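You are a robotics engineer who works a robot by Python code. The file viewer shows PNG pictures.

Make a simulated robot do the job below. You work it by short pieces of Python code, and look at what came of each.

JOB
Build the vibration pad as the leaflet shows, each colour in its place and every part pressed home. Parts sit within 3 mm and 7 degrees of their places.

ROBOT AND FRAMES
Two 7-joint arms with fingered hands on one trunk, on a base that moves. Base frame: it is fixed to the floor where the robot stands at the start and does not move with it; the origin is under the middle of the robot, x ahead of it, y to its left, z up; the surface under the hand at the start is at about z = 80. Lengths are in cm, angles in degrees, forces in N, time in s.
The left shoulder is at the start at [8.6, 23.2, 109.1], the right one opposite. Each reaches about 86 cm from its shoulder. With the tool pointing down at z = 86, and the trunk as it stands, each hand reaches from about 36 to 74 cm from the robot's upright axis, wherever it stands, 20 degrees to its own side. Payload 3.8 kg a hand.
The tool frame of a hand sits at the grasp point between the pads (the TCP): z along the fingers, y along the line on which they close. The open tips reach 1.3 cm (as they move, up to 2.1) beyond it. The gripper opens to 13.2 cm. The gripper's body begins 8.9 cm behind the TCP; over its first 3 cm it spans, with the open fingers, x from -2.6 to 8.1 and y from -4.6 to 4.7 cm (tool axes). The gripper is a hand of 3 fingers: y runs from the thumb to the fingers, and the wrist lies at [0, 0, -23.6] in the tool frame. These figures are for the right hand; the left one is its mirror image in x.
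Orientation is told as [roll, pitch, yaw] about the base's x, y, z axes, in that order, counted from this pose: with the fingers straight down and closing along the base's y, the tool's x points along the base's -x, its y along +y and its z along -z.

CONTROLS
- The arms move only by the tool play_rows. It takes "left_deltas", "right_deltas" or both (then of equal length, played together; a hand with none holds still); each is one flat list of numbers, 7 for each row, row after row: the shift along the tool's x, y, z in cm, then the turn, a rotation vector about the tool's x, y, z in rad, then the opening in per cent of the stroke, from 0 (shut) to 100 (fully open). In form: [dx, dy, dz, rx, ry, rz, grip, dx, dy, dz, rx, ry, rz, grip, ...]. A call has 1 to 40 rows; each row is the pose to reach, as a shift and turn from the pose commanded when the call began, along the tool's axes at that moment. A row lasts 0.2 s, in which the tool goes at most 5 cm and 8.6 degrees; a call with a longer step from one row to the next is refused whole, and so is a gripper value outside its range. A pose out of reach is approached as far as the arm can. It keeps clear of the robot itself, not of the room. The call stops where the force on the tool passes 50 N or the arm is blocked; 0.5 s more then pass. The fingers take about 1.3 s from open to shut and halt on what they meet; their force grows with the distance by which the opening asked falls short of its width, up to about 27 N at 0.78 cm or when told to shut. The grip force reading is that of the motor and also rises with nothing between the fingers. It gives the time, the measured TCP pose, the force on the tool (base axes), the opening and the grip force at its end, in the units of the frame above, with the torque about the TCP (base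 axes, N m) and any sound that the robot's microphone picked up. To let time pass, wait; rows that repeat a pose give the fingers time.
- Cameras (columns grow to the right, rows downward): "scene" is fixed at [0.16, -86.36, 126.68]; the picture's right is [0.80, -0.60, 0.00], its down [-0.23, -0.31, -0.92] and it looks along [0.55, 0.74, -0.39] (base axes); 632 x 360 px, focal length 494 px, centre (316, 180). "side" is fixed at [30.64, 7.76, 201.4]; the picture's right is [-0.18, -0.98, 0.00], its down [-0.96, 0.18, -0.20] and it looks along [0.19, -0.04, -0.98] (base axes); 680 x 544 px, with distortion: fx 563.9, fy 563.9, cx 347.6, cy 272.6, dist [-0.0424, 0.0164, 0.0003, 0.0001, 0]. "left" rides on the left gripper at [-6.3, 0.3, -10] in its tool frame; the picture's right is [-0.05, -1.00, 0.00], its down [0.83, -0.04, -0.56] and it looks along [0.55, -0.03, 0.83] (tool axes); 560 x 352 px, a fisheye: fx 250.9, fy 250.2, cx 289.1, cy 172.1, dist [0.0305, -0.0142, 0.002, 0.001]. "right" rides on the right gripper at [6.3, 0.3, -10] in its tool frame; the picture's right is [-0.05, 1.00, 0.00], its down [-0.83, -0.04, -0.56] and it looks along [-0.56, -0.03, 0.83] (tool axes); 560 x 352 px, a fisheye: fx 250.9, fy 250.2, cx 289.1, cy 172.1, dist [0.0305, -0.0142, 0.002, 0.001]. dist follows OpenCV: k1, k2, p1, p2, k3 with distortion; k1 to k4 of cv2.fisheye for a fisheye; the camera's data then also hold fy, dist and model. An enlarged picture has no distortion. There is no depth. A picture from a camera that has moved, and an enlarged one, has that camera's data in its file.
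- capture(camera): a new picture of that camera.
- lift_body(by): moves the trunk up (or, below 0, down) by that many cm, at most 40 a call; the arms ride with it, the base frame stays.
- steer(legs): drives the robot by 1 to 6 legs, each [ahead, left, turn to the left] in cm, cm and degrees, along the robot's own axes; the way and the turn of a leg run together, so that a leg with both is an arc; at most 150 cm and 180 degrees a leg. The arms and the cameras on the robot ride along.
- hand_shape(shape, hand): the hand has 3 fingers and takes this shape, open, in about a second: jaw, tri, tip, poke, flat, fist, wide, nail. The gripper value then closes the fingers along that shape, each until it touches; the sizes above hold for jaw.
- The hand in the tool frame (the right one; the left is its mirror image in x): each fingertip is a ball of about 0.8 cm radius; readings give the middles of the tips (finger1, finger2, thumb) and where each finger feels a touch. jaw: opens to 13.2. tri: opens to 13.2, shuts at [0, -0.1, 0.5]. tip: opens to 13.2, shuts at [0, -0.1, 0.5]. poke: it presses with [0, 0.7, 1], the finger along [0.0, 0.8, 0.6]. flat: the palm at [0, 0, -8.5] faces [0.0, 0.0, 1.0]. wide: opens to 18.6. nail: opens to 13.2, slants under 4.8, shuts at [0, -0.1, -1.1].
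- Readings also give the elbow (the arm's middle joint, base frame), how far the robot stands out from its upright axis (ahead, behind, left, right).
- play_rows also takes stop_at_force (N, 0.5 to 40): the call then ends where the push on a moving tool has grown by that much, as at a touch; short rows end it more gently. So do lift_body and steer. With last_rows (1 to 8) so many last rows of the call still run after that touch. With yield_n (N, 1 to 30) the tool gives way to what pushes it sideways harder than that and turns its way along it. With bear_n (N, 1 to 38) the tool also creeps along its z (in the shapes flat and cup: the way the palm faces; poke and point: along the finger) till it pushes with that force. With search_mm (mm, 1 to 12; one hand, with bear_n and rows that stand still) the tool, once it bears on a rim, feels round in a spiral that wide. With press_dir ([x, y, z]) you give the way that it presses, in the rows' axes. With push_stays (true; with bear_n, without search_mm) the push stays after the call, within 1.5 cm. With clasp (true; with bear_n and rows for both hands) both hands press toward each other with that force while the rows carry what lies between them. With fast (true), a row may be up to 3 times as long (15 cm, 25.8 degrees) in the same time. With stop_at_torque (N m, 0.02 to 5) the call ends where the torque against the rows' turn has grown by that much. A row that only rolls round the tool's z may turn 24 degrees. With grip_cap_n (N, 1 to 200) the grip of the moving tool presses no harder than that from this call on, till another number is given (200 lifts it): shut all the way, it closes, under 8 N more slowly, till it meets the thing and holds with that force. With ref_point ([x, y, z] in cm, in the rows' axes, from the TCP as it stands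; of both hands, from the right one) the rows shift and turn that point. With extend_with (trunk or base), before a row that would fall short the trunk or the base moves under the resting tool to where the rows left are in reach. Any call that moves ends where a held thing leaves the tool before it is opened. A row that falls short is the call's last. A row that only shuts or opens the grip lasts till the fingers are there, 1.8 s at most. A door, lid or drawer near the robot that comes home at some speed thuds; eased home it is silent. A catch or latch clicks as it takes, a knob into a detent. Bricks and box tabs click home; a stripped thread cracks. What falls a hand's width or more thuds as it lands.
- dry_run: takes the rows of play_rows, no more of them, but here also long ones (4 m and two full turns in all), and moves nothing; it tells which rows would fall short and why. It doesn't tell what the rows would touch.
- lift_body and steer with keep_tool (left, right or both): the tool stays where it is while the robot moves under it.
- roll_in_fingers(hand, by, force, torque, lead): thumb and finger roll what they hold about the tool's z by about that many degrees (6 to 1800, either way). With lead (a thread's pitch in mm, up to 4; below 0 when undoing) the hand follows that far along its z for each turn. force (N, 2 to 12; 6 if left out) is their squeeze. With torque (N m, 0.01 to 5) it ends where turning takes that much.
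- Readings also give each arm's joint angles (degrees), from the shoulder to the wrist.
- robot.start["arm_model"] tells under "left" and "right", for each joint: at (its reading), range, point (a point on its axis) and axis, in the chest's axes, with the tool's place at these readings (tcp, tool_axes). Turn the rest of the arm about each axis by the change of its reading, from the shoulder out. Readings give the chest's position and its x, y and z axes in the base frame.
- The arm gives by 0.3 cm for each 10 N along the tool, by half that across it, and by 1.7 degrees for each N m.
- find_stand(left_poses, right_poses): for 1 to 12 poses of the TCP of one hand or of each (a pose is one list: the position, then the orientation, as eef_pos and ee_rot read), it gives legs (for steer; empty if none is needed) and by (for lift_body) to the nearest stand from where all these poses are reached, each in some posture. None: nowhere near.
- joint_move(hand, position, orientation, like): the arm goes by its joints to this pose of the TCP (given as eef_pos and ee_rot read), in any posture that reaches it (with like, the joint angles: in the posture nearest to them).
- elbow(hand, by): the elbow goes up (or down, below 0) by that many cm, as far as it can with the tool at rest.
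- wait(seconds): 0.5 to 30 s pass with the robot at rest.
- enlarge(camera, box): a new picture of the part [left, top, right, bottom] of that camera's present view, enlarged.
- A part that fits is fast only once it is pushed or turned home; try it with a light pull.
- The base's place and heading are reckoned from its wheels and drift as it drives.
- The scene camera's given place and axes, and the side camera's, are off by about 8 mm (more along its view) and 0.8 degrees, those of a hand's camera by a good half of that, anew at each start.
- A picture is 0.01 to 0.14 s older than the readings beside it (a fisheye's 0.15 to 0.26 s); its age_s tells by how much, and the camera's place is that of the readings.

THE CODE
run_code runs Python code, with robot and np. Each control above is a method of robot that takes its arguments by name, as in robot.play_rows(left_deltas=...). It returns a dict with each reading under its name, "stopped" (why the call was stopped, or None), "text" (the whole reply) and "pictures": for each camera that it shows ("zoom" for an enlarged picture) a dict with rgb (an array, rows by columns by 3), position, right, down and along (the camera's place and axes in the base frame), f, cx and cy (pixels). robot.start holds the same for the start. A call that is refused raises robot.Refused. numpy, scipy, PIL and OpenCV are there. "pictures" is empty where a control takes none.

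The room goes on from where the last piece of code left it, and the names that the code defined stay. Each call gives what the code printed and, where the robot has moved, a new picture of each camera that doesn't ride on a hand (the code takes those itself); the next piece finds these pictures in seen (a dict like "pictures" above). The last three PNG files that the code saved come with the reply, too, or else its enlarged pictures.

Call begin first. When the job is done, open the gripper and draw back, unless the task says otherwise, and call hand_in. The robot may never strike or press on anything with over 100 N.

Request:
begin()

```text
The code runs in /workdir/runs/start0.
time: 0.0
left_eef_pos: [30.41, -0.56, 112.33]
left_ee_rot: [0.0, 0.0, 0.0]
left_ft_force: [0.0, -0.5, 0.2]
left_wrist_torque: [-0.02, 0.02, 0.01]
left_opening: 13.21
left_finger_force: 0.0
left_shape: jaw
left_fingertips: [[-1.28, 7.39, 0.5], [1.27, 7.42, 0.51], [-0.01, -7.57, 0.41]]
left_joint angles: [141.4, 42.0, -54.5, 106.2, -53.4, 107.7, 17.2]
left_elbow: [36.59, 27.05, 125.47]
right_eef_pos: [30.99, -31.3, 101.05]
right_ee_rot: [0.0, 0.0, 0.0]
right_ft_force: [-0.7, 0.8, 0.5]
right_wrist_torque: [0.01, 0.01, 0.0]
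right_opening: 13.19
right_finger_force: 0.0
right_shape: jaw
right_fingertips: [[1.25, 7.37, 0.55], [-1.15, 7.42, 0.43], [0.05, -7.44, 0.42]]
right_joint angles: [48.1, 104.2, 15.3, 132.3, 124.1, -105.7, -29.8]
right_elbow: [15.22, -54.4, 115.09]
trunk travel left (down, up): [-37.5, 10.7]
robot x, y, heading: [0.14, -0.15, 0.1]
stands out: [43.8, 28.0, 33.2, 61.3]
chest position: [4.0, 0.04, 107.41]
chest axes: [[0.8929, 0.0, -0.4503], [0.0, 1.0, 0.0], [0.4503, 0.0, 0.8929]]
at 0 s; pictures: scene, side
```

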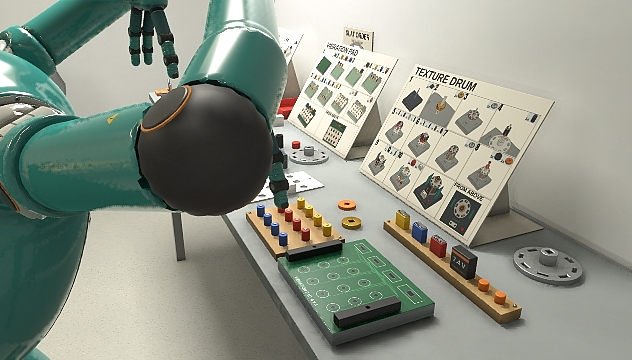

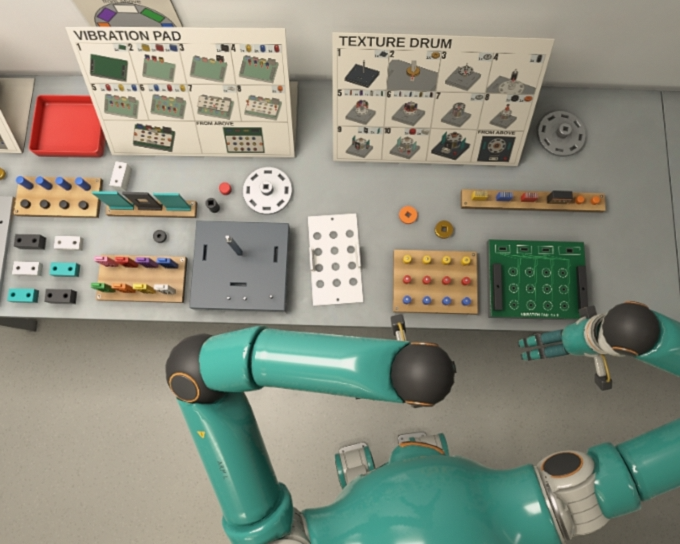

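```python
from PIL import Image
def save(p,name,scale=1):
    im=Image.fromarray(p['rgb'] if isinstance(p,dict) else p)
    if scale!=1: im=im.resize((int(im.width*scale),int(im.height*scale)),Image.LANCZOS)
    im.save(name)
r=robot.enlarge(camera="side",box=[60,20,310,165]); save(r['pictures']['zoom'],'a.png'); print(r['text'])
r=robot.enlarge(camera="side",box=[380,175,620,330]); save(r['pictures']['zoom'],'b.png')
r=robot.enlarge(camera="scene",box=[280,30,410,170]); save(r['pictures']['zoom'],'c.png')
print(r['pictures']['zoom']['rgb'].shape)
print(robot.start.keys())
```

```text
2.67 times; it has an f, cx and cy of its own
(360, 632, 3)
dict_keys(['stopped', 'text', 'time', 'left_eef_pos', 'left_ee_rot', 'left_ft_force', 'left_wrist_torque', 'left_opening', 'left_finger_force', 'left_shape', 'left_fingertips', 'left_joint angles', 'left_elbow', 'right_eef_pos', 'right_ee_rot', 'right_ft_force', 'right_wrist_torque', 'right_opening', 'right_finger_force', 'right_shape', 'right_fingertips', 'right_joint angles', 'right_elbow', 'trunk travel left (down, up)', 'robot x, y, heading', 'stands out', 'chest position', 'chest axes', 'pictures', 'arm_model'])
at 0 s; pictures: a.png, b.png, c.png
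```

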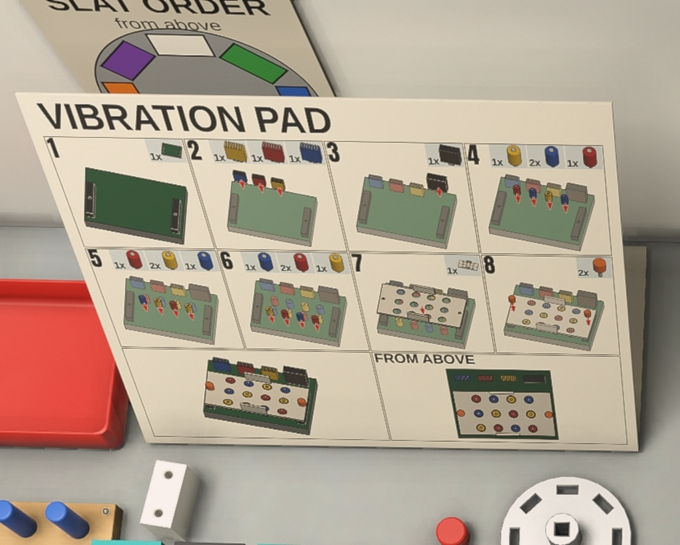

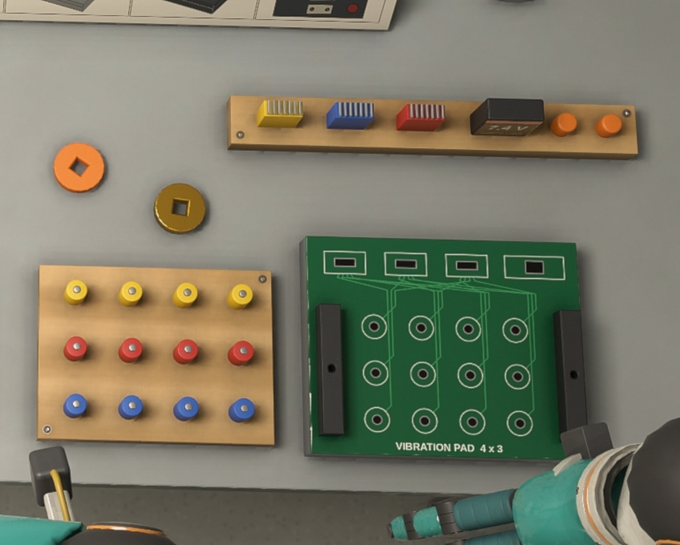

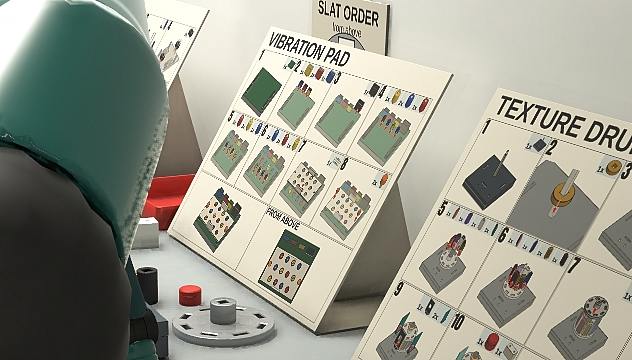

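```python
r=robot.enlarge(camera="side",box=[195,115,290,160]); save(r['pictures']['zoom'],'a.png',1.5); print(r['text'])
r=robot.enlarge(camera="side",box=[70,40,185,125]); save(r['pictures']['zoom'],'b.png',1.5)
r=robot.enlarge(camera="side",box=[180,40,295,125]); save(r['pictures']['zoom'],'c.png',1.5)
```

```text
7.10 times; it has an f, cx and cy of its own
at 0 s; pictures: a.png, b.png, c.png
```

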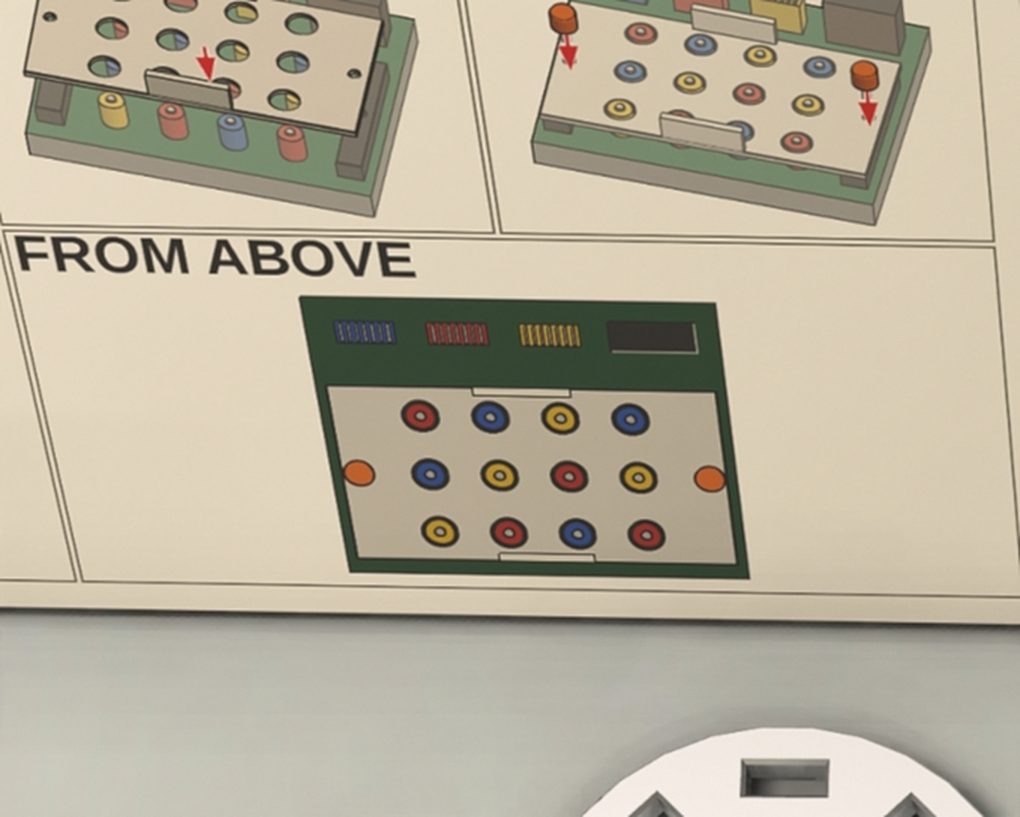

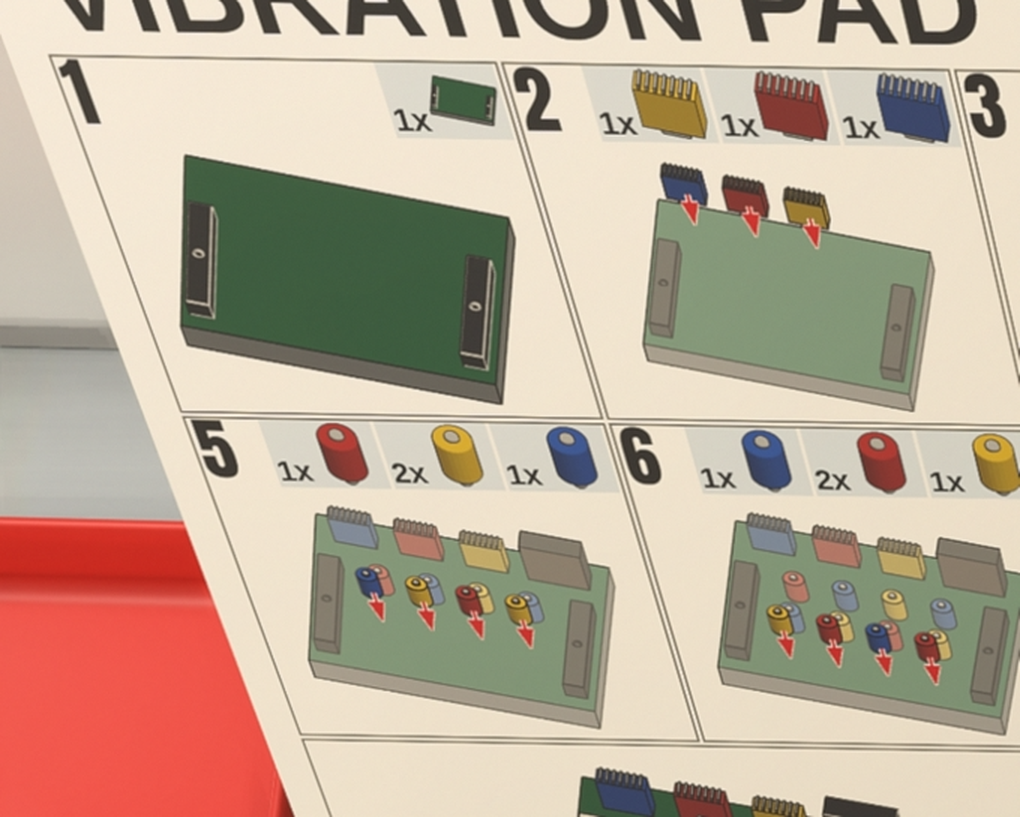

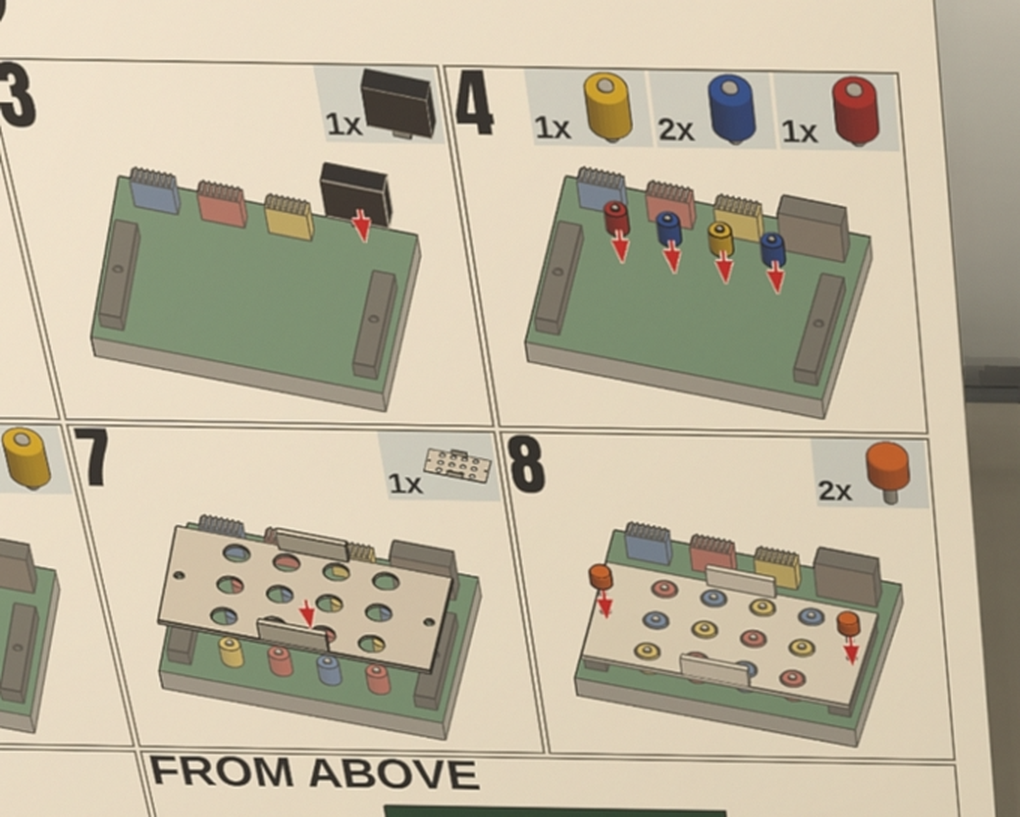

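```python
r=robot.enlarge(camera="scene",box=[235,190,445,350]); save(r['pictures']['zoom'],'a.png',1.8); print(r['text'])
r=robot.enlarge(camera="scene",box=[375,195,535,330]); save(r['pictures']['zoom'],'b.png',1.8)
r=robot.enlarge(camera="side",box=[280,200,400,320]); save(r['pictures']['zoom'],'c.png',1.5)
import json
print(robot.start['arm_model'])
print({k:(v if k!='rgb' else 0) for k,v in robot.start['pictures']['side'].items()})
print({k:(v if k!='rgb' else 0) for k,v in r['pictures']['zoom'].items()})
```

```text
2.25 times; it has an f, cx and cy of its own
{'left': {'at': [141.44, 42.02, -54.52, 106.19, -53.36, 107.67, 17.24], 'range': [[-66.0, 170.0], [-23.0, 147.0], [-147.0, 147.0], [2.0, 144.0], [-164.0, 164.0], [-115.0, 115.0], [-172.0, 172.0]], 'point': [[2.0, 17.39, 0.0], [3.27, 23.22, 3.47], [8.74, 25.07, 11.23], [20.8, 26.75, 30.46], [18.5, 17.89, 34.43], [10.63, -0.52, 37.34], [13.11, -0.52, 32.43]], 'axis': [[0.0, -0.9553, -0.2955], [-0.7819, -0.1842, 0.5955], [-0.5657, -0.1915, -0.802], [0.7887, -0.4095, -0.4585], [0.3889, 0.91, -0.1439], [0.8528, -0.2964, 0.4301], [-0.4503, 0.0001, 0.8929]], 'slides': [False, False, False, False, False, False, False], 'tcp': [21.28, -0.52, 16.24], 'tool_axes': [[-0.8929, 0.0, -0.4503], [0.0, 1.0, -0.0001], [0.4503, -0.0001, -0.8929]]}, 'right': {'at': [48.07, 104.24, 15.31, 132.29, 124.09, -105.71, -29.84], 'range': [[-66.0, 170.0], [-23.0, 147.0], [-147.0, 147.0], [2.0, 144.0], [-164.0, 164.0], [-115.0, 115.0], [-172.0, 172.0]], 'point': [[2.0, -17.39, 0.0], [3.52, -24.09, 0.65], [3.89, -33.42, 3.18], [6.08, -54.44, 11.64], [9.97, -48.1, 18.28], [16.16, -31.21, 27.55], [18.64, -31.21, 22.64]], 'axis': [[0.0, -0.9553, 0.2955], [-0.6682, -0.2198, -0.7107], [0.0383, -0.9642, 0.2623], [-0.893, 0.0848, 0.442], [0.3059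, 0.8346, 0.4581], [0.7739, -0.4982, 0.391], [0.4511, 0.0001, -0.8925]], 'slides': [False, False, False, False, False, False, False], 'tcp': [26.82, -31.2, 6.46], 'tool_axes': [[-0.8925, 0.0008, -0.4511], [0.0007, 1.0, 0.0005], [0.4511, 0.0001, -0.8925]]}}
{'position': array([ 30.64,   7.76, 201.4 ]), 'right': array([-0.1839, -0.983 ,  0.    ]), 'down': array([-0.9636,  0.1802, -0.1975]), 'along': array([ 0.1942, -0.0363, -0.9803]), 'f': 563.9, 'cx': 347.6, 'cy': 272.6, 'fy': 563.9, 'dist': array([-0.0424,  0.0164,  0.0003,  0.0001,  0.    ]), 'model': 'radial', 'age_s': 0.039, 'rgb': 0}
{'position': array([ 30.64,   7.76, 201.4 ]), 'right': array([-0.1839, -0.983 ,  0.    ]), 'down': array([-0.9636,  0.1802, -0.1975]), 'along': array([ 0.1942, -0.0363, -0.9803]), 'f': 2559.9, 'cx': 374.5, 'cy': 329.8, 'age_s': 0.039, 'rgb': 0}
at 0 s; pictures: a.png, b.png, c.png
```

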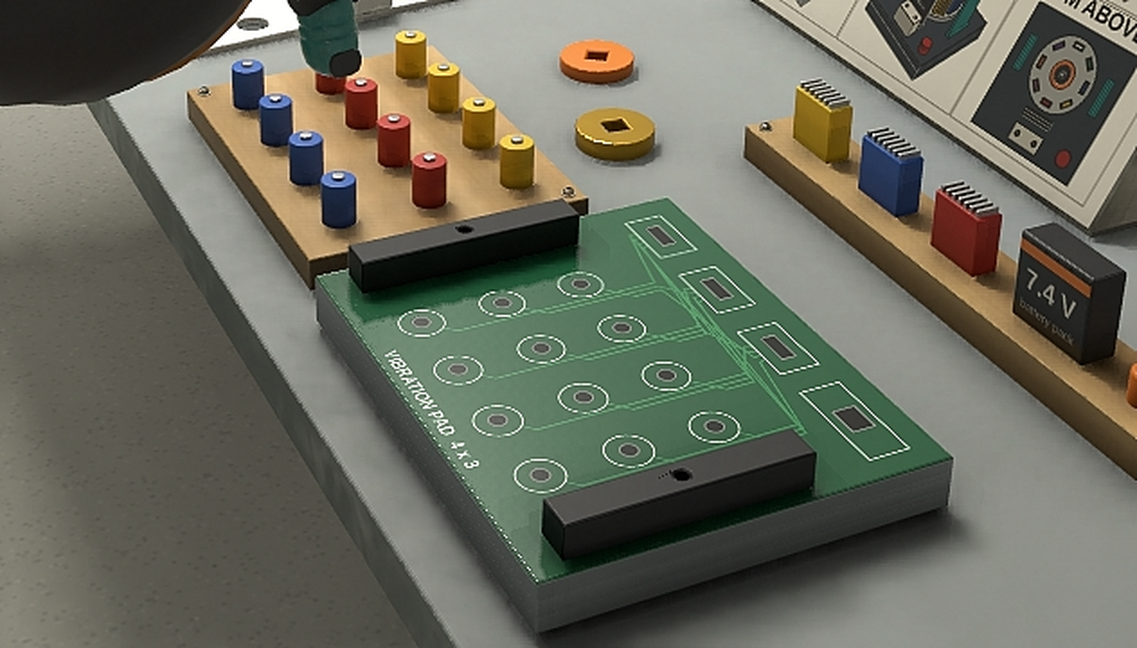

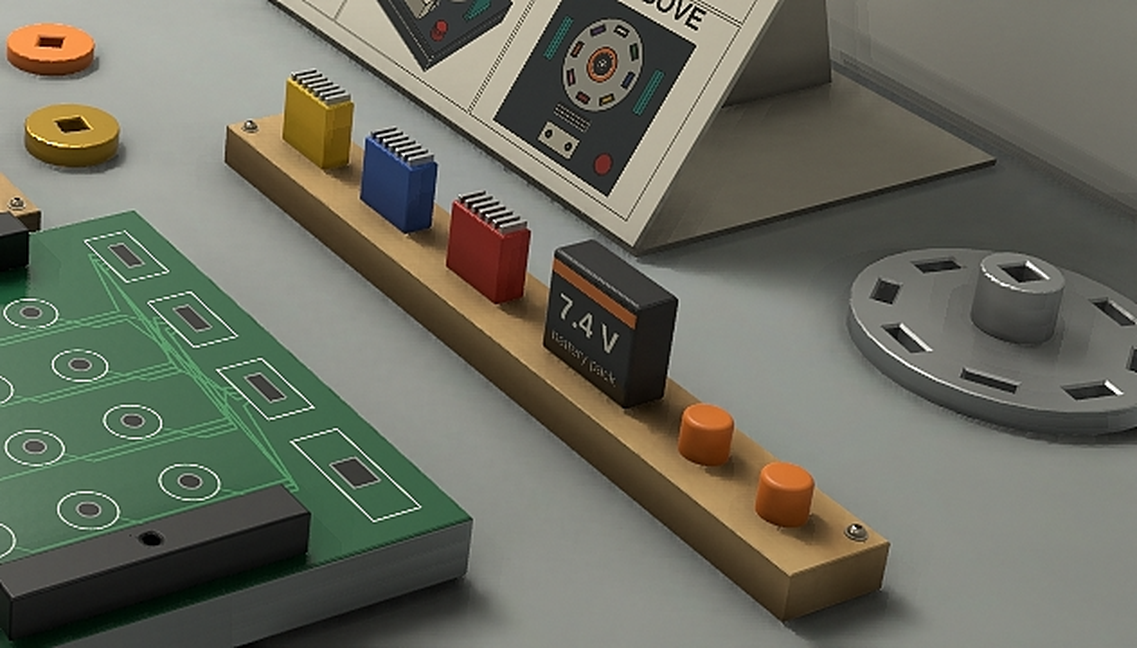

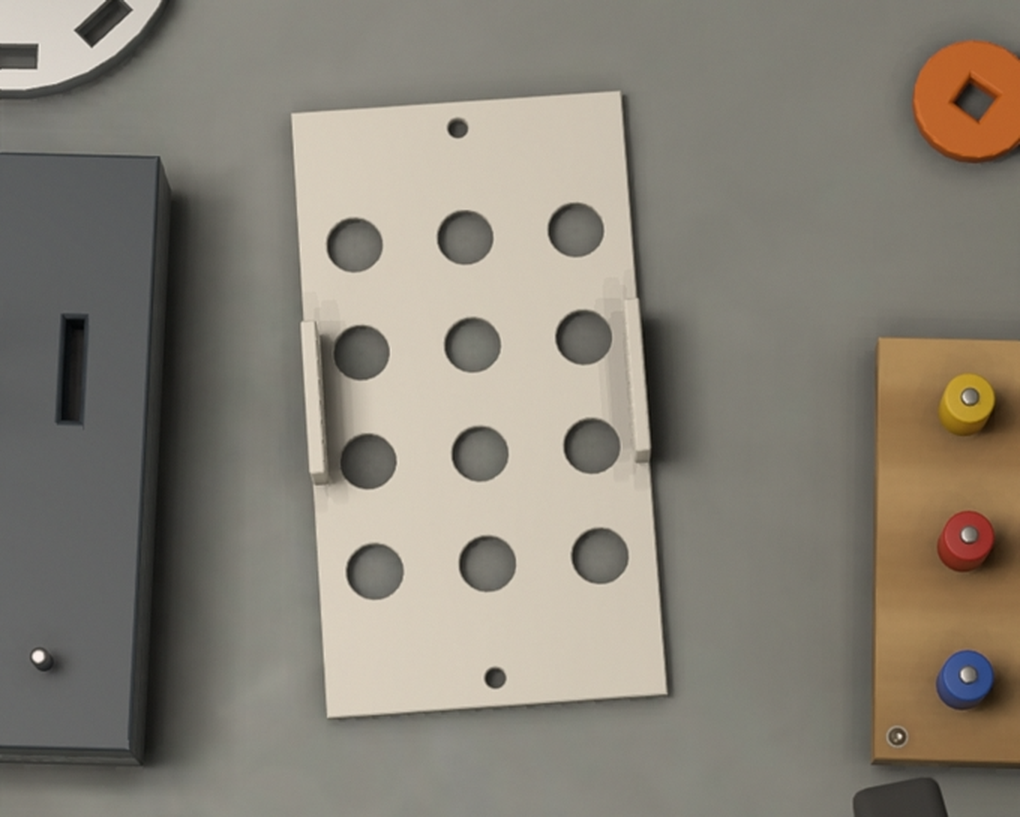

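```python
import cv2
from scipy.spatial.transform import Rotation as Rot
np.set_printoptions(precision=2,suppress=True,linewidth=160)
def Kof(p): return np.array([[p['f'],0,p['cx']],[0,p.get('fy',p['f']),p['cy']],[0,0,1.]])
def Rc(p):
    M=np.array([p['right'],p['down'],p['along']],float).T
    U,_,Vt=np.linalg.svd(M); return U@Vt
def und(p,uv):
    uv=np.array(uv,float).reshape(-1,1,2)
    m=p.get('model')
    if m is None: n=(uv.reshape(-1,2)-[p['cx'],p['cy']])/[p['f'],p.get('fy',p['f'])]
    elif 'fish' in m: n=cv2.fisheye.undistortPoints(uv,Kof(p),np.array(p['dist'],float)).reshape(-1,2)
    else: n=cv2.undistortPoints(uv,Kof(p),np.array(p['dist'],float)).reshape(-1,2)
    return n
def ray(p,uv):
    n=und(p,uv); d=np.c_[n,np.ones(len(n))]@Rc(p).T
    return d/np.linalg.norm(d,axis=1)[:,None]
def onz(p,uv,z):
    d=ray(p,uv); o=np.array(p['position'],float)
    P=o+d*((z-o[2])/d[:,2])[:,None]
    return P[0] if np.ndim(uv)==1 else P
def proj(p,P):
    P=np.array(P,float).reshape(-1,3); c=(P-np.array(p['position']))@Rc(p)
    m=p.get('model')
    if m is None: return c[:,:2]/c[:,2:]*[p['f'],p.get('fy',p['f'])]+[p['cx'],p['cy']]
    if 'fish' in m: return cv2.fisheye.projectPoints(c.reshape(-1,1,3),np.zeros(3),np.zeros(3),Kof(p),np.array(p['dist'],float))[0].reshape(-1,2)
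    return cv2.projectPoints(c,np.zeros(3),np.zeros(3),Kof(p),np.array(p['dist'],float))[0].reshape(-1,2)
def tri(obs):
    A=np.zeros((3,3));b=np.zeros(3)
    for p,uv in obs:
        d=ray(p,uv)[0];M=np.eye(3)-np.outer(d,d);A+=M;b+=M@np.array(p['position'])
    P=np.linalg.solve(A,b)
    e=[np.linalg.norm(np.cross(P-np.array(p['position']),ray(p,uv)[0])) for p,uv in obs]
    return P,np.array(e)
sA=robot.enlarge(camera="scene",box=[235,190,445,350])['pictures']['zoom']
sB=robot.enlarge(camera="scene",box=[375,195,535,330])['pictures']['zoom']
tA=robot.enlarge(camera="side",box=[380,175,620,330])['pictures']['zoom']
tC=r['pictures']['zoom']
def T(n,a,sa,b): 
    P,e=tri([(sa,np.array(a)/1.8),(tA,b)]);print(n,P,e)
T('hole far-left',(581,285),sA,(374,326))
T('hole near-left',(421,322),sA,(377,419))
T('hole far-right',(714,426),sA,(515,330))
T('hole near-right',(540,475),sA,(519,423))
T('slot1',(661,236),sA,(345,262))
T('slot4',(853,419),sA,(534,267))
T('railL',(464,229),sA,(331,368))
T('railR',(681,475),sA,(573,375))
T('Y1',(410,34),sA,(77,290))
T('Y4',(517,139),sA,(243,293))
T('B1',(247,63),sA,(76,404))
T('B4',(338,175),sA,(244,408))
T('pin1',(708,414),sB,(566,123))
T('pin2',(786,472),sB,(611,124))
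T('drvY',(320,84),sB,(285,107))
T('drvR',(491,208),sB,(427,110))
T('bat',(616,272),sB,(514,110))
T('orange disc',(597,56),sA,(79,166))
for n,uv in dict(c1=(292,113),c2=(621,92),c3=(667,694),c4=(328,717),h1=(457,127),h2=(495,678)).items(): print(n,onz(tC,np.array(uv)/1.5,80.3))
S=robot.start['pictures']['side']
print(onz(S,[(0,315),(500,330),(680,336),(330,165),(525,167),(140,157),(295,157)],80))
```

```text
hole far-left [ 47.36 -31.62  81.8 ] [0.73 0.73]
hole near-left [ 40.25 -30.1   81.93] [0.73 0.73]
hole far-right [ 45.07 -42.19  81.85] [0.72 0.72]
hole near-right [ 37.99 -40.67  81.88] [0.71 0.71]
slot1 [ 52.73 -30.6   81.8 ] [0.74 0.74]
slot4 [ 49.65 -44.91  81.79] [0.74 0.74]
railL [ 44.57 -27.15  83.35] [0.72 0.72]
railR [ 40.73 -45.03  83.3 ] [0.69 0.69]
Y1 [54.09 -9.5  83.23] [0.7 0.7]
Y4 [ 51.5  -21.91  83.25] [0.74 0.74]
B1 [45.45 -7.66 83.31] [0.68 0.68]
B4 [ 42.81 -20.02  83.34] [0.69 0.69]
pin1 [ 60.48 -50.13  82.44] [0.67 0.67]
pin2 [ 59.74 -53.55  82.47] [0.68 0.68]
drvY [ 65.21 -28.12  84.19] [0.76 0.76]
drvR [ 62.95 -38.88  84.18] [0.77 0.77]
bat [ 61.59 -45.22  85.  ] [0.65 0.65]
orange disc [ 64.62 -12.14  80.04] [0.77 0.77]
c1 [68.82  9.63 80.3 ]
c2 [67.54 -1.12 80.3 ]
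c3 [47.65  1.17 80.3 ]
c4 [48.9  11.91 80.3 ]
h1 [67.35  4.39 80.3 ]
h2 [49.16  6.46 80.3 ]
[[ 59.4   79.99  80.  ]
 [ 36.21 -26.75  80.  ]
 [ 27.57 -65.24  80.  ]
 [ 80.11   2.6   80.  ]
 [ 71.51 -41.31  80.  ]
 [ 90.26  45.36  80.  ]
 [ 83.52  10.16  80.  ]]
at 0 s; pictures: 011_zoom.png, 012_zoom.png, 013_zoom.png
```

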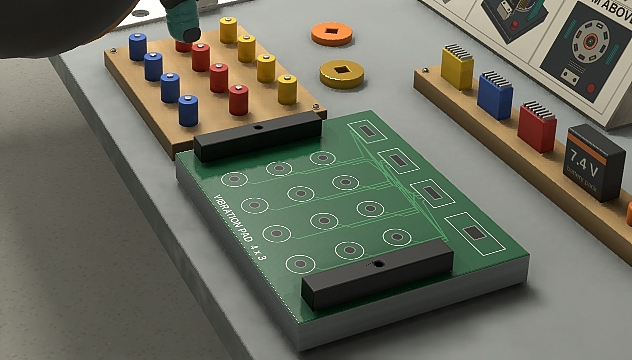

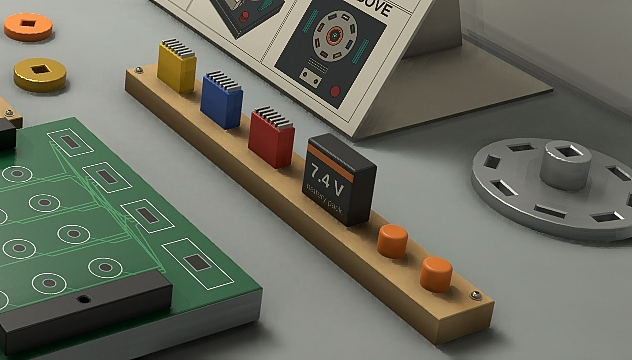

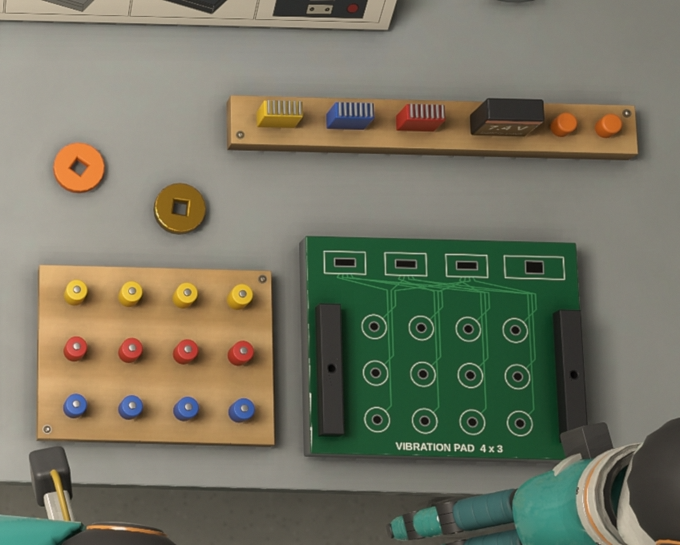

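```python
R0=np.diag([-1.,1,-1])
def Rof(rpy): return Rot.from_euler('xyz',rpy,degrees=True).as_matrix()@R0
def rpyof(R): return Rot.from_matrix(R@R0).as_euler('xyz',degrees=True)
last=robot.start
def upd(r):
    global last
    if 'right_eef_pos' in r: last=r
    return r
def pose(h='right',r=None):
    r=r or last
    return np.array(r[h+'_eef_pos'],float),Rof(r[h+'_ee_rot'])
grip={'right':100,'left':100}
def rows_to(h,wps,g=None,step=3.0,astep=7.0,start=None):
    p0,Ra=start or pose(h); rows=[]; pc,Rc_=p0,Ra
    g=grip[h] if g is None else g
    for P,R in wps:
        P=np.array(P,float); R=Rc_ if R is None else (Rof(R) if np.ndim(R)==1 else R)
        rv=Rot.from_matrix(Rc_.T@R).as_rotvec()
        n=max(1,int(np.ceil(max(np.linalg.norm(P-pc)/step,np.degrees(np.linalg.norm(rv))/astep))))
        for i in range(1,n+1):
            Pi=pc+(P-pc)*i/n; Ri=Rc_@Rot.from_rotvec(rv*i/n).as_matrix()
            rows.append(list(Ra.T@(Pi-p0))+list(Rot.from_matrix(Ra.T@Ri).as_rotvec())+[g])
        pc,Rc_=P,R
    return rows
def flat(rows): return [float(x) for r in rows for x in r]
def st(r=None,h='right'):
    r=r or last
    print(f"t={r['time']} pos={r[h+'_eef_pos']} rot={r[h+'_ee_rot']} F={r[h+'_ft_force']} open={r[h+'_opening']} gf={r[h+'_finger_force']} stopped={r['stopped']}")
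def dry(h,wps):
    r=robot.dry_run(**{h+'_deltas':flat(rows_to(h,wps,step=400,astep=170))}); return r['text']
for yaw in (78,-102):
    ps=[[59.7,-53.5,82,0,0,yaw],[65.2,-28,83,0,0,yaw],[65.2,-28,92,0,0,yaw],[45.5,-7.7,82,0,0,yaw],[45.5,-7.7,92,0,0,yaw],[40.2,-30,83,0,0,yaw],[40.2,-30,95,0,0,yaw],[38,-40.7,83,0,0,yaw],[58.2,5.4,81,0,0,-6]]
    print(yaw,robot.find_stand(right_poses=ps)['text'])
    for p in ps: print(p,dry('right',[((45,-30,98),[0,0,yaw]),(p[:3],p[3:])]))
print(dry('left',[((30,28,108),[0,0,0])]))
```

```text
78 legs: [[7.5, 0.0, 0.0]]
by: 0.0
[59.7, -53.5, 82, 0, 0, 78] right hand would fall short: row 2 (row 2: joint 1, 7 at its end (1 is at the shoulder); short by 3.5 cm and 0.0 degrees; another posture of the arm reaches the last pose; with extend_with the robot looks for a place from which the rows are in reach)
right fingertips at the last pose, as now bent (base frame): [[52.2, -53.1, 81.6], [52.7, -50.7, 81.6], [67.0, -55.0, 81.7]]
[65.2, -28, 83, 0, 0, 78] right hand would fall short: row 2 (row 2: joint 2 at its end (1 is at the shoulder); short by 10.6 cm and 0.0 degrees; another posture of the arm reaches the last pose; with extend_with the robot looks for a place from which the rows are in reach)
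right fingertips at the last pose, as now bent (base frame): [[57.7, -27.6, 82.6], [58.2, -25.2, 82.6], [72.5, -29.5, 82.7]]
[65.2, -28, 92, 0, 0, 78] right hand would fall short: row 2 (row 2: joint 2 at its end (1 is at the shoulder); short by 8.8 cm and 0.0 degrees; another posture of the arm reaches the last pose; with extend_with the robot looks for a place from which the rows are in reach)
right fingertips at the last pose, as now bent (base frame): [[57.7, -27.6, 91.6], [58.2, -25.2, 91.6], [72.5, -29.5, 91.7]]
[45.5, -7.7, 82, 0, 0, 78] right hand would fall short: row 2 (row 2: joint 2 at its end (1 is at the shoulder); short by 11.3 cm and 0.0 degrees; another posture of the arm reaches the last pose; with extend_with the robot looks for a place from which the rows are in reach)
right fingertips at the last pose, as now bent (base frame): [[38.0, -7.2, 81.6], [38.5, -4.9, 81.6], [52.8, -9.2, 81.7]]
[45.5, -7.7, 92, 0, 0, 78] right hand would fall short: row 2 (row 2: joint 2 at its end (1 is at the shoulder); short by 8.9 cm and 0.0 degrees; another posture of the arm reaches the last pose; with extend_with the robot looks for a place from which the rows are in reach)
right fingertips at the last pose, as now bent (base frame): [[38.0, -7.2, 91.6], [38.5, -4.9, 91.6], [52.8, -9.2, 91.7]]
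[40.2, -30, 83, 0, 0, 78] every row is in reach
right fingertips at the last pose, as now bent (base frame): [[32.7, -29.5, 82.6], [33.2, -27.2, 82.6], [47.5, -31.5, 82.7]]
[40.2, -30, 95, 0, 0, 78] every row is in reach
right fingertips at the last pose, as now bent (base frame): [[32.7, -29.5, 94.6], [33.2, -27.2, 94.6], [47.5, -31.5, 94.7]]
[38, -40.7, 83, 0, 0, 78] every row is in reach
right fingertips at the last pose, as now bent (base frame): [[30.5, -40.2, 82.6], [31.0, -37.9, 82.6], [45.3, -42.2, 82.7]]
[58.2, 5.4, 81, 0, 0, -6] right hand would fall short: row 2 (row 2: joint 2 at its end (1 is at the shoulder); short by 28.6 cm and 57.0 degrees; another posture of the arm reaches the last pose; with extend_with the robot looks for a place from which the rows are in reach)
right fingertips at the last pose, as now bent (base frame): [[57.8, 13.0, 80.6], [60.2, 12.7, 80.6], [57.4, -2.0, 80.7]]
-102 legs: [[7.5, 0.0, 0.0]]
by: 0.0
[59.7, -53.5, 82, 0, 0, -102] right hand would fall short: row 2 (row 2: joint 1, 2 at its end (1 is at the shoulder); short by 1.9 cm and 0.0 degrees; another posture of the arm reaches the last pose; with extend_with the robot looks for a place from which the rows are in reach)
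right fingertips at the last pose, as now bent (base frame): [[67.2, -53.8, 81.6], [66.7, -56.1, 81.6], [52.3, -51.9, 81.7]]
[65.2, -28, 83, 0, 0, -102] right hand would fall short: row 2 (row 2: joint 2 at its end (1 is at the shoulder); short by 10.4 cm and 0.0 degrees; another posture of the arm reaches the last pose; with extend_with the robot looks for a place from which the rows are in reach)
right fingertips at the last pose, as now bent (base frame): [[72.7, -28.3, 82.6], [72.2, -30.6, 82.6], [57.9, -26.4, 82.7]]
[65.2, -28, 92, 0, 0, -102] right hand would fall short: row 2 (row 2: joint 2 at its end (1 is at the shoulder); short by 8.9 cm and 0.0 degrees; another posture of the arm reaches the last pose; with extend_with the robot looks for a place from which the rows are in reach)
right fingertips at the last pose, as now bent (base frame): [[72.7, -28.3, 91.6], [72.2, -30.6, 91.6], [57.8, -26.4, 91.7]]
[45.5, -7.7, 82, 0, 0, -102] right hand would fall short: row 2 (row 2: joint 2 at its end (1 is at the shoulder); short by 11.3 cm and 0.0 degrees; another posture of the arm reaches the last pose; with extend_with the robot looks for a place from which the rows are in reach)
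right fingertips at the last pose, as now bent (base frame): [[53.0, -8.0, 81.6], [52.5, -10.3, 81.6], [38.2, -6.0, 81.7]]
[45.5, -7.7, 92, 0, 0, -102] right hand would fall short: row 2 (row 2: joint 2 at its end (1 is at the shoulder); short by 9.0 cm and 0.0 degrees; another posture of the arm reaches the last pose; with extend_with the robot looks for a place from which the rows are in reach)
right fingertips at the last pose, as now bent (base frame): [[53.0, -8.0, 91.6], [52.5, -10.3, 91.6], [38.2, -6.0, 91.7]]
[40.2, -30, 83, 0, 0, -102] every row is in reach
right fingertips at the last pose, as now bent (base frame): [[47.7, -30.3, 82.6], [47.2, -32.6, 82.6], [32.9, -28.3, 82.7]]
[40.2, -30, 95, 0, 0, -102] every row is in reach
right fingertips at the last pose, as now bent (base frame): [[47.7, -30.3, 94.6], [47.2, -32.6, 94.6], [32.8, -28.3, 94.7]]
[38, -40.7, 83, 0, 0, -102] every row is in reach
right fingertips at the last pose, as now bent (base frame): [[45.5, -41.0, 82.6], [45.0, -43.3, 82.6], [30.6, -39.0, 82.7]]
[58.2, 5.4, 81, 0, 0, -6] right hand would fall short: row 2 (row 2: joint 2 at its end (1 is at the shoulder); short by 28.6 cm and 66.0 degrees; another posture of the arm reaches the last pose; with extend_with the robot looks for a place from which the rows are in reach)
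right fingertips at the last pose, as now bent (base frame): [[57.8, 13.0, 80.6], [60.2, 12.7, 80.6], [57.4, -2.0, 80.7]]
every row is in reach
left fingertips at the last pose, as now bent (base frame): [[31.2, 35.4, 107.5], [28.8, 35.4, 107.5], [30.0, 20.5, 107.6]]
at 0 s; pictures: scene, side
```

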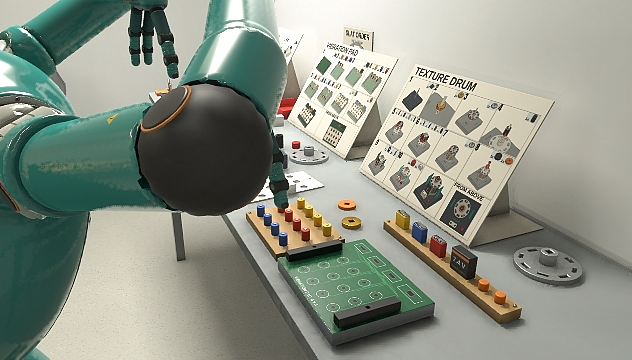

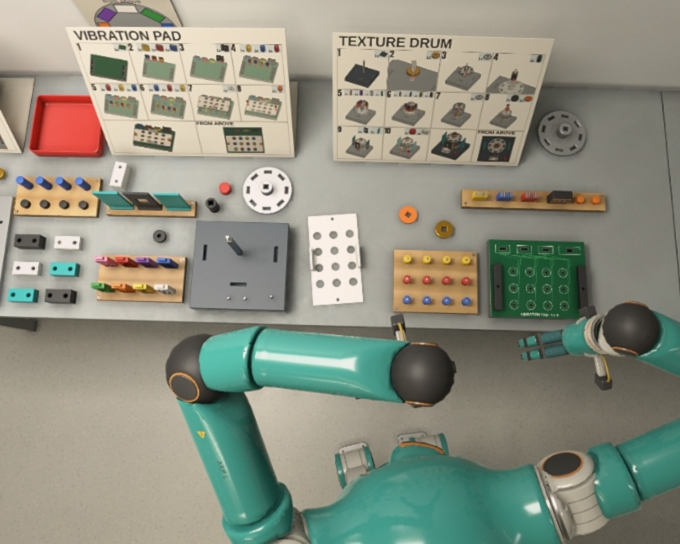

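```python
from scipy.optimize import least_squares
AM=robot.start['arm_model']
def chest(r=None):
    r=r or last
    return np.array(r['chest position']),np.array(r['chest axes']).T
def fk(h,q,ch=None,pts=False):
    m=AM[h]; R=np.eye(3); t=np.zeros(3); PP=[]
    for i in range(7):
        a=np.array(m['axis'][i]); a=a/np.linalg.norm(a); p=np.array(m['point'][i])
        PP.append(R@p+t)
        Ri=Rot.from_rotvec(a*np.radians(q[i]-m['at'][i])).as_matrix()
        t=R@(p-Ri@p)+t; R=R@Ri
    cp,cR=ch or chest()
    P=cR@(R@np.array(m['tcp'])+t)+cp; Rt=cR@R@np.array(m['tool_axes']).T
    if pts: return P,Rt,np.array([cR@x+cp for x in PP])
    return P,Rt
print(fk('right',AM['right']['at']))
def ik(h,P,R,q0,ch=None,w=0.02,qref=None):
    rg=np.array(AM[h]['range']); mid=rg.mean(1); half=(rg[:,1]-rg[:,0])/2
    def f(q):
        p,r=fk(h,q,ch)
        return np.r_[p-P,30*Rot.from_matrix(r@R.T).as_rotvec(),w*10*((q-mid)/half)**3]
    s=least_squares(f,np.clip(q0,rg[:,0]+1,rg[:,1]-1),bounds=(rg[:,0],rg[:,1]))
    return s.x,np.linalg.norm(s.fun[:6])
rng=np.random.default_rng(0)
rg=np.array(AM['right']['range'])
for P in [(40,-30,84),(55,-28,84)]:
  sols=[]
  for i in range(25):
    q,e=ik('right',np.array(P),Rof([0,0,-12]),rng.uniform(rg[:,0],rg[:,1]))
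    if e<0.2 and not any(np.abs(q-s).max()<8 for s in sols): sols.append(q); print(P,q.round(0),round(e,2),fk('right',q,pts=True)[2][3])
```

```text
(array([ 30.86, -31.16, 101.1 ]), array([[-1.,  0.,  0.],
       [ 0.,  1.,  0.],
       [-0.,  0., -1.]]))
(40, -30, 84) [ 98.  96. -74. 129. -85.  78. 158.] 0.0 [ 21.43 -52.67 113.63]
(40, -30, 84) [ 144.  -15.  128.  129.  -94.  -74. -158.] 0.0 [ 32.29  -2.23 115.56]
(40, -30, 84) [-22. 130.  39. 122. -73.  60. 152.] 0.0 [ 20.99 -48.34 121.67]
(40, -30, 84) [ 94.  96. -70. 129.  95. -79. -21.] 0.0 [ 21.4  -52.78 113.1 ]
(40, -30, 84) [-27. 128.  44. 122. 106. -62. -27.] 0.0 [ 20.89 -48.96 120.68]
(40, -30, 84) [100. -23.  77. 129. 100. 115.  24.] 0.18 [31.62 -4.17 95.66]
(55, -28, 84) [132. -10. 118.  94.  85.  82.  47.] 0.0 [ 35.6   -5.56 111.39]
(55, -28, 84) [-54. 147.  71.  83. -69.  71. 137.] 0.01 [ 30.13 -42.21 116.29]
(55, -28, 84) [113.  75. -89.  94. -80.  78. 145.] 0.0 [ 31.57 -45.7  113.37]
(55, -28, 84) [108.  75. -82.  94.  97. -81. -35.] 0.0 [ 31.53 -46.05 111.87]
(55, -28, 84) [ 131.  -11.  116.   94.  -94.  -84. -133.] 0.0 [ 35.59  -5.46 110.65]
at 0 s; pictures: none, as the robot has not moved
```

```python
def play(h,rows,**kw):
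    out=None
    assert len(rows)<=40,len(rows)
    return upd(robot.play_rows(**{h+'_deltas':flat(rows)},**kw))
def go(P,R=None,h='right',g=None,step=3.0,astep=7.0,**kw):
    if g is not None: grip[h]=g
    return play(h,rows_to(h,[(P,R)],step=step,astep=astep),**kw)
r=go((24,30,108),[0,0,0],h='left'); st(r,'left')
r=upd(robot.steer(legs=[[6,0,0]])); print(r['text'])
q,e=ik('right',np.array([42,-33,100]),Rof([0,0,-12]),[108,75,-82,94,97,-81,-35]); print(q,e)
r=upd(robot.joint_move(hand='right',position=[42,-33,100],orientation=[0,0,-12],like=[float(x) for x in q])); print(r['text'])
c=robot.capture(camera='right')['pictures']['right']; save(c,'a.png',2)
```

```text
t=2.8 pos=[23.81, 30.13, 108.08] rot=[-0.1, 0.1, 0.0] F=[0.3, -0.2, -0.6] open=13.21 gf=0.0 stopped=None
time: 4.1
left_eef_pos: [29.82, 30.08, 108.08]
left_ee_rot: [0.0, 0.1, 0.0]
left_ft_force: [-0.4, 0.1, -0.3]
left_wrist_torque: [0.02, 0.03, 0.02]
left_opening: 13.21
left_finger_force: 0.1
left_shape: jaw
left_fingertips: [[-1.28, 7.39, 0.5], [1.27, 7.42, 0.51], [-0.01, -7.57, 0.41]]
left_joint angles: [123.4, 113.9, -42.8, 136.5, -37.1, 111.1, -24.3]
left_elbow: [16.94, 53.56, 118.69]
right_eef_pos: [37.18, -31.21, 101.11]
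right_ee_rot: [0.0, 0.0, 0.0]
right_ft_force: [-1.0, 0.1, -0.3]
right_wrist_torque: [0.03, 0.05, 0.0]
right_opening: 13.19
right_finger_force: 0.1
right_shape: jaw
right_fingertips: [[1.25, 7.37, 0.55], [-1.15, 7.42, 0.43], [0.05, -7.44, 0.42]]
right_joint angles: [48.2, 104.3, 15.4, 132.2, 124.2, -105.8, -29.8]
right_elbow: [20.84, -54.66, 114.73]
trunk travel left (down, up): [-37.4, 10.7]
robot x, y, heading: [6.19, -0.19, -0.3]
stands out: [36.0, 28.0, 60.9, 61.3]
chest position: [10.3, -0.09, 107.26]
chest axes: [[0.8919, 0.0006, -0.4522], [-0.0006, 1.0, 0.0], [0.4522, 0.0003, 0.8919]]
[ 97.99 107.84 -44.74 127.25 118.05 -99.66 -27.45] 0.001419433883146061
time: 6.4
left_eef_pos: [29.77, 30.09, 108.1]
left_ee_rot: [0.0, 0.0, 0.0]
left_ft_force: [-0.3, 0.0, 0.4]
left_wrist_torque: [0.0, -0.01, 0.0]
left_opening: 13.21
left_finger_force: 0.1
left_shape: jaw
left_fingertips: [[-1.28, 7.39, 0.5], [1.27, 7.42, 0.51], [-0.01, -7.57, 0.41]]
left_joint angles: [123.2, 114.0, -43.0, 136.7, -37.2, 110.8, -24.5]
left_elbow: [17.09, 54.05, 118.87]
right_eef_pos: [42.04, -33.07, 100.03]
right_ee_rot: [0.2, 0.1, -12.0]
right_ft_force: [-0.2, -0.2, 0.5]
right_wrist_torque: [-0.03, -0.04, 0.0]
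right_opening: 13.19
right_finger_force: 0.0
right_shape: jaw
right_fingertips: [[1.25, 7.37, 0.55], [-1.15, 7.42, 0.43], [0.05, -7.44, 0.42]]
right_joint angles: [88.6, 107.3, -35.5, 126.6, 118.0, -99.8, -27.6]
right_elbow: [21.49, -53.75, 117.26]
trunk travel left (down, up): [-37.4, 10.7]
robot x, y, heading: [6.22, -0.19, -0.3]
stands out: [41.1, 28.0, 61.0, 61.2]
chest position: [10.31, -0.11, 107.56]
chest axes: [[0.8933, 0.0006, -0.4495], [-0.0006, 1.0, 0.0], [0.4495, 0.0003, 0.8933]]
at 6 s; pictures: scene, side, a.png
```

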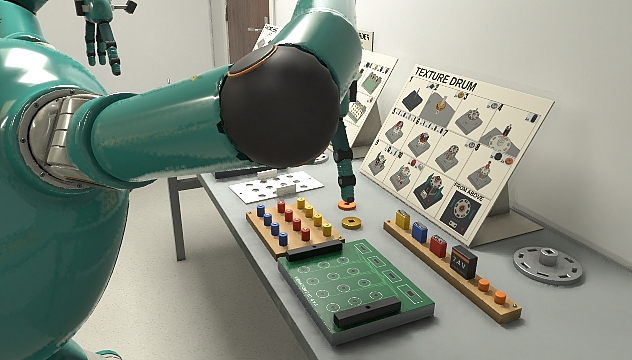

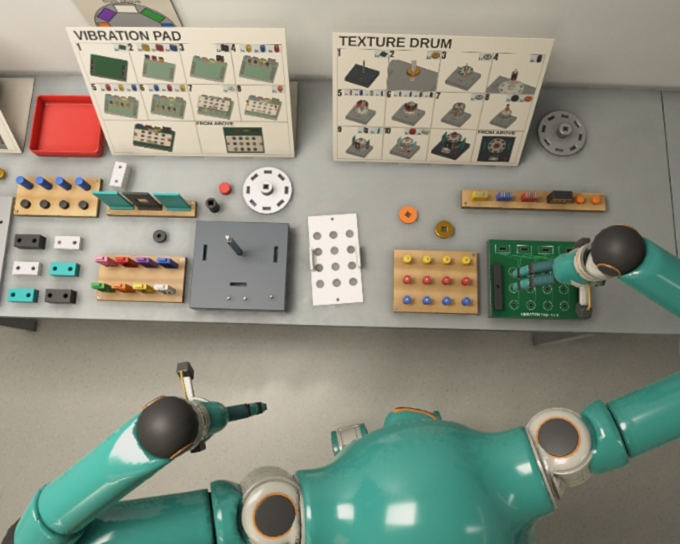

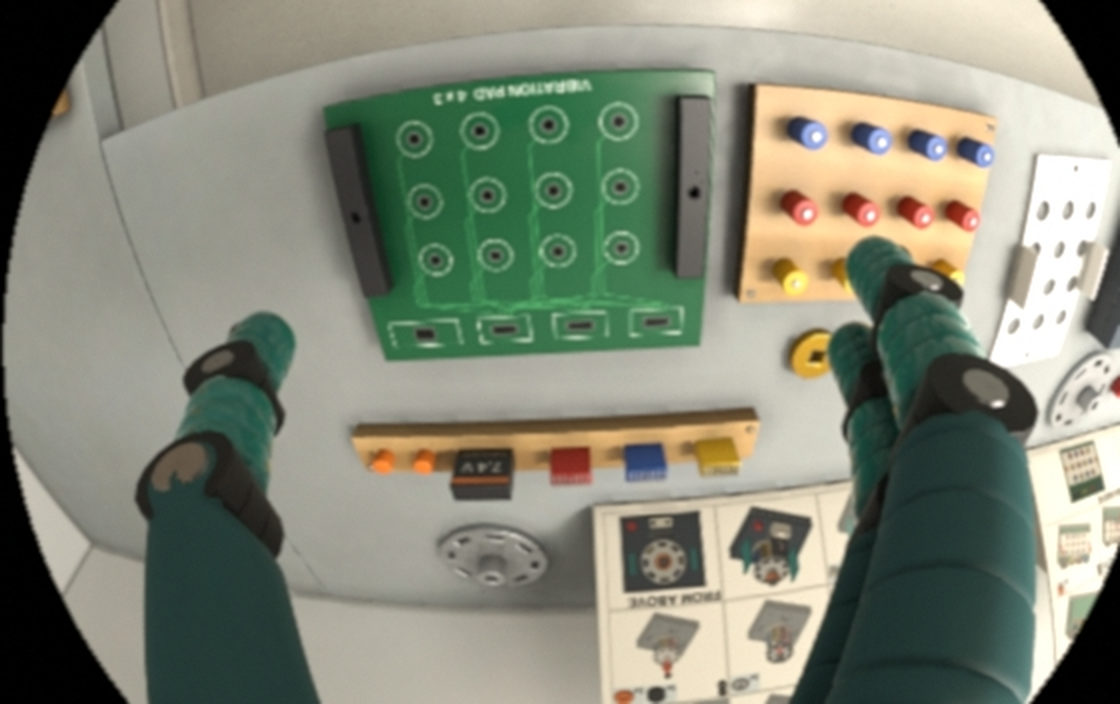

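```python
def zoom(cam,box): return robot.enlarge(camera=cam,box=[int(round(b)) for b in box])['pictures']['zoom']
def cap(cam='right'): return robot.capture(camera=cam)['pictures'][cam]
def zoomat(cam,P,half,p=None):
    p=p or cap(cam); u,v=proj(p,P)[0]; H,W=p['rgb'].shape[:2]
    hx,hy=half,half*H/W
    u=np.clip(u,hx,W-hx); v=np.clip(v,hy,H-hy)
    return zoom(cam,[u-hx,v-hy,u+hx,v+hy])
def tile(ims,name,cols=2,scale=1):
    ims=[i['rgb'] if isinstance(i,dict) else i for i in ims]
    H=max(i.shape[0] for i in ims);W=max(i.shape[1] for i in ims);n=(len(ims)+cols-1)//cols
    o=np.zeros((H*n,W*cols,3),np.uint8)
    for k,i in enumerate(ims): o[k//cols*H:k//cols*H+i.shape[0],k%cols*W:k%cols*W+i.shape[1]]=i
    save(o,name,scale)
r=go((46,-36,92),[0,0,-12],g=25); st()
r=play('right',[[0,0,0,0,0,0,25]]*3)
ims=[]
for sh in ['jaw','tri','tip','nail']:
    r=upd(robot.hand_shape(shape=sh,hand='right'))
    r=play('right',[[0,0,0,0,0,0,20]]*2)
    print(sh,r['right_opening'],r['right_fingertips'])
    ims+= [cap(),zoomat('scene',pose()[0]+[0,0,3],80)]
tile(ims[:4],'a.png');tile(ims[4:],'b.png')
z=zoom('right',[150,20,370,190]); print({k:v for k,v in z.items() if k!='rgb'}); c=cap(); print({k:v for k,v in c.items() if k!='rgb'}); save(z,'c.png',1.5)
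```

```text
t=7.7 pos=[46.23, -35.76, 92.06] rot=[0.0, -0.1, -12.0] F=[-0.2, 0.0, 0.0] open=6.92 gf=0.0 stopped=None
jaw 2.49 [[1.15, 2.13, 0.52], [-1.2, 2.07, 0.46], [0.0, -2.19, 0.34]]
tri 2.66 [[1.18, 2.05, 0.52], [-1.19, 2.17, 0.53], [0.0, -2.14, 0.34]]
tip 2.51 [[1.15, 2.09, 0.56], [-1.13, 2.15, 0.64], [0.04, -2.19, 0.4]]
nail 2.65 [[1.3, 2.15, -1.11], [-1.2, 2.02, -1.02], [0.03, -2.23, -1.19]]
{'position': array([ 40.06, -34.33, 102.13]), 'right': array([0.26, 0.97, 0.  ]), 'down': array([ 0.8 , -0.21,  0.56]), 'along': array([ 0.54, -0.14, -0.83]), 'f': 514.5, 'cx': 364.7, 'cy': 459.4, 'age_s': 0.22}
{'position': array([ 40.06, -34.33, 102.13]), 'right': array([0.26, 0.97, 0.  ]), 'down': array([ 0.8 , -0.21,  0.56]), 'along': array([ 0.54, -0.14, -0.83]), 'f': 250.9, 'cx': 289.1, 'cy': 172.1, 'fy': 250.2, 'dist': array([ 0.03, -0.01,  0.  ,  0.  ]), 'model': 'fisheye', 'age_s': 0.22}
at 23 s; pictures: scene, side, a.png, b.png, c.png
```

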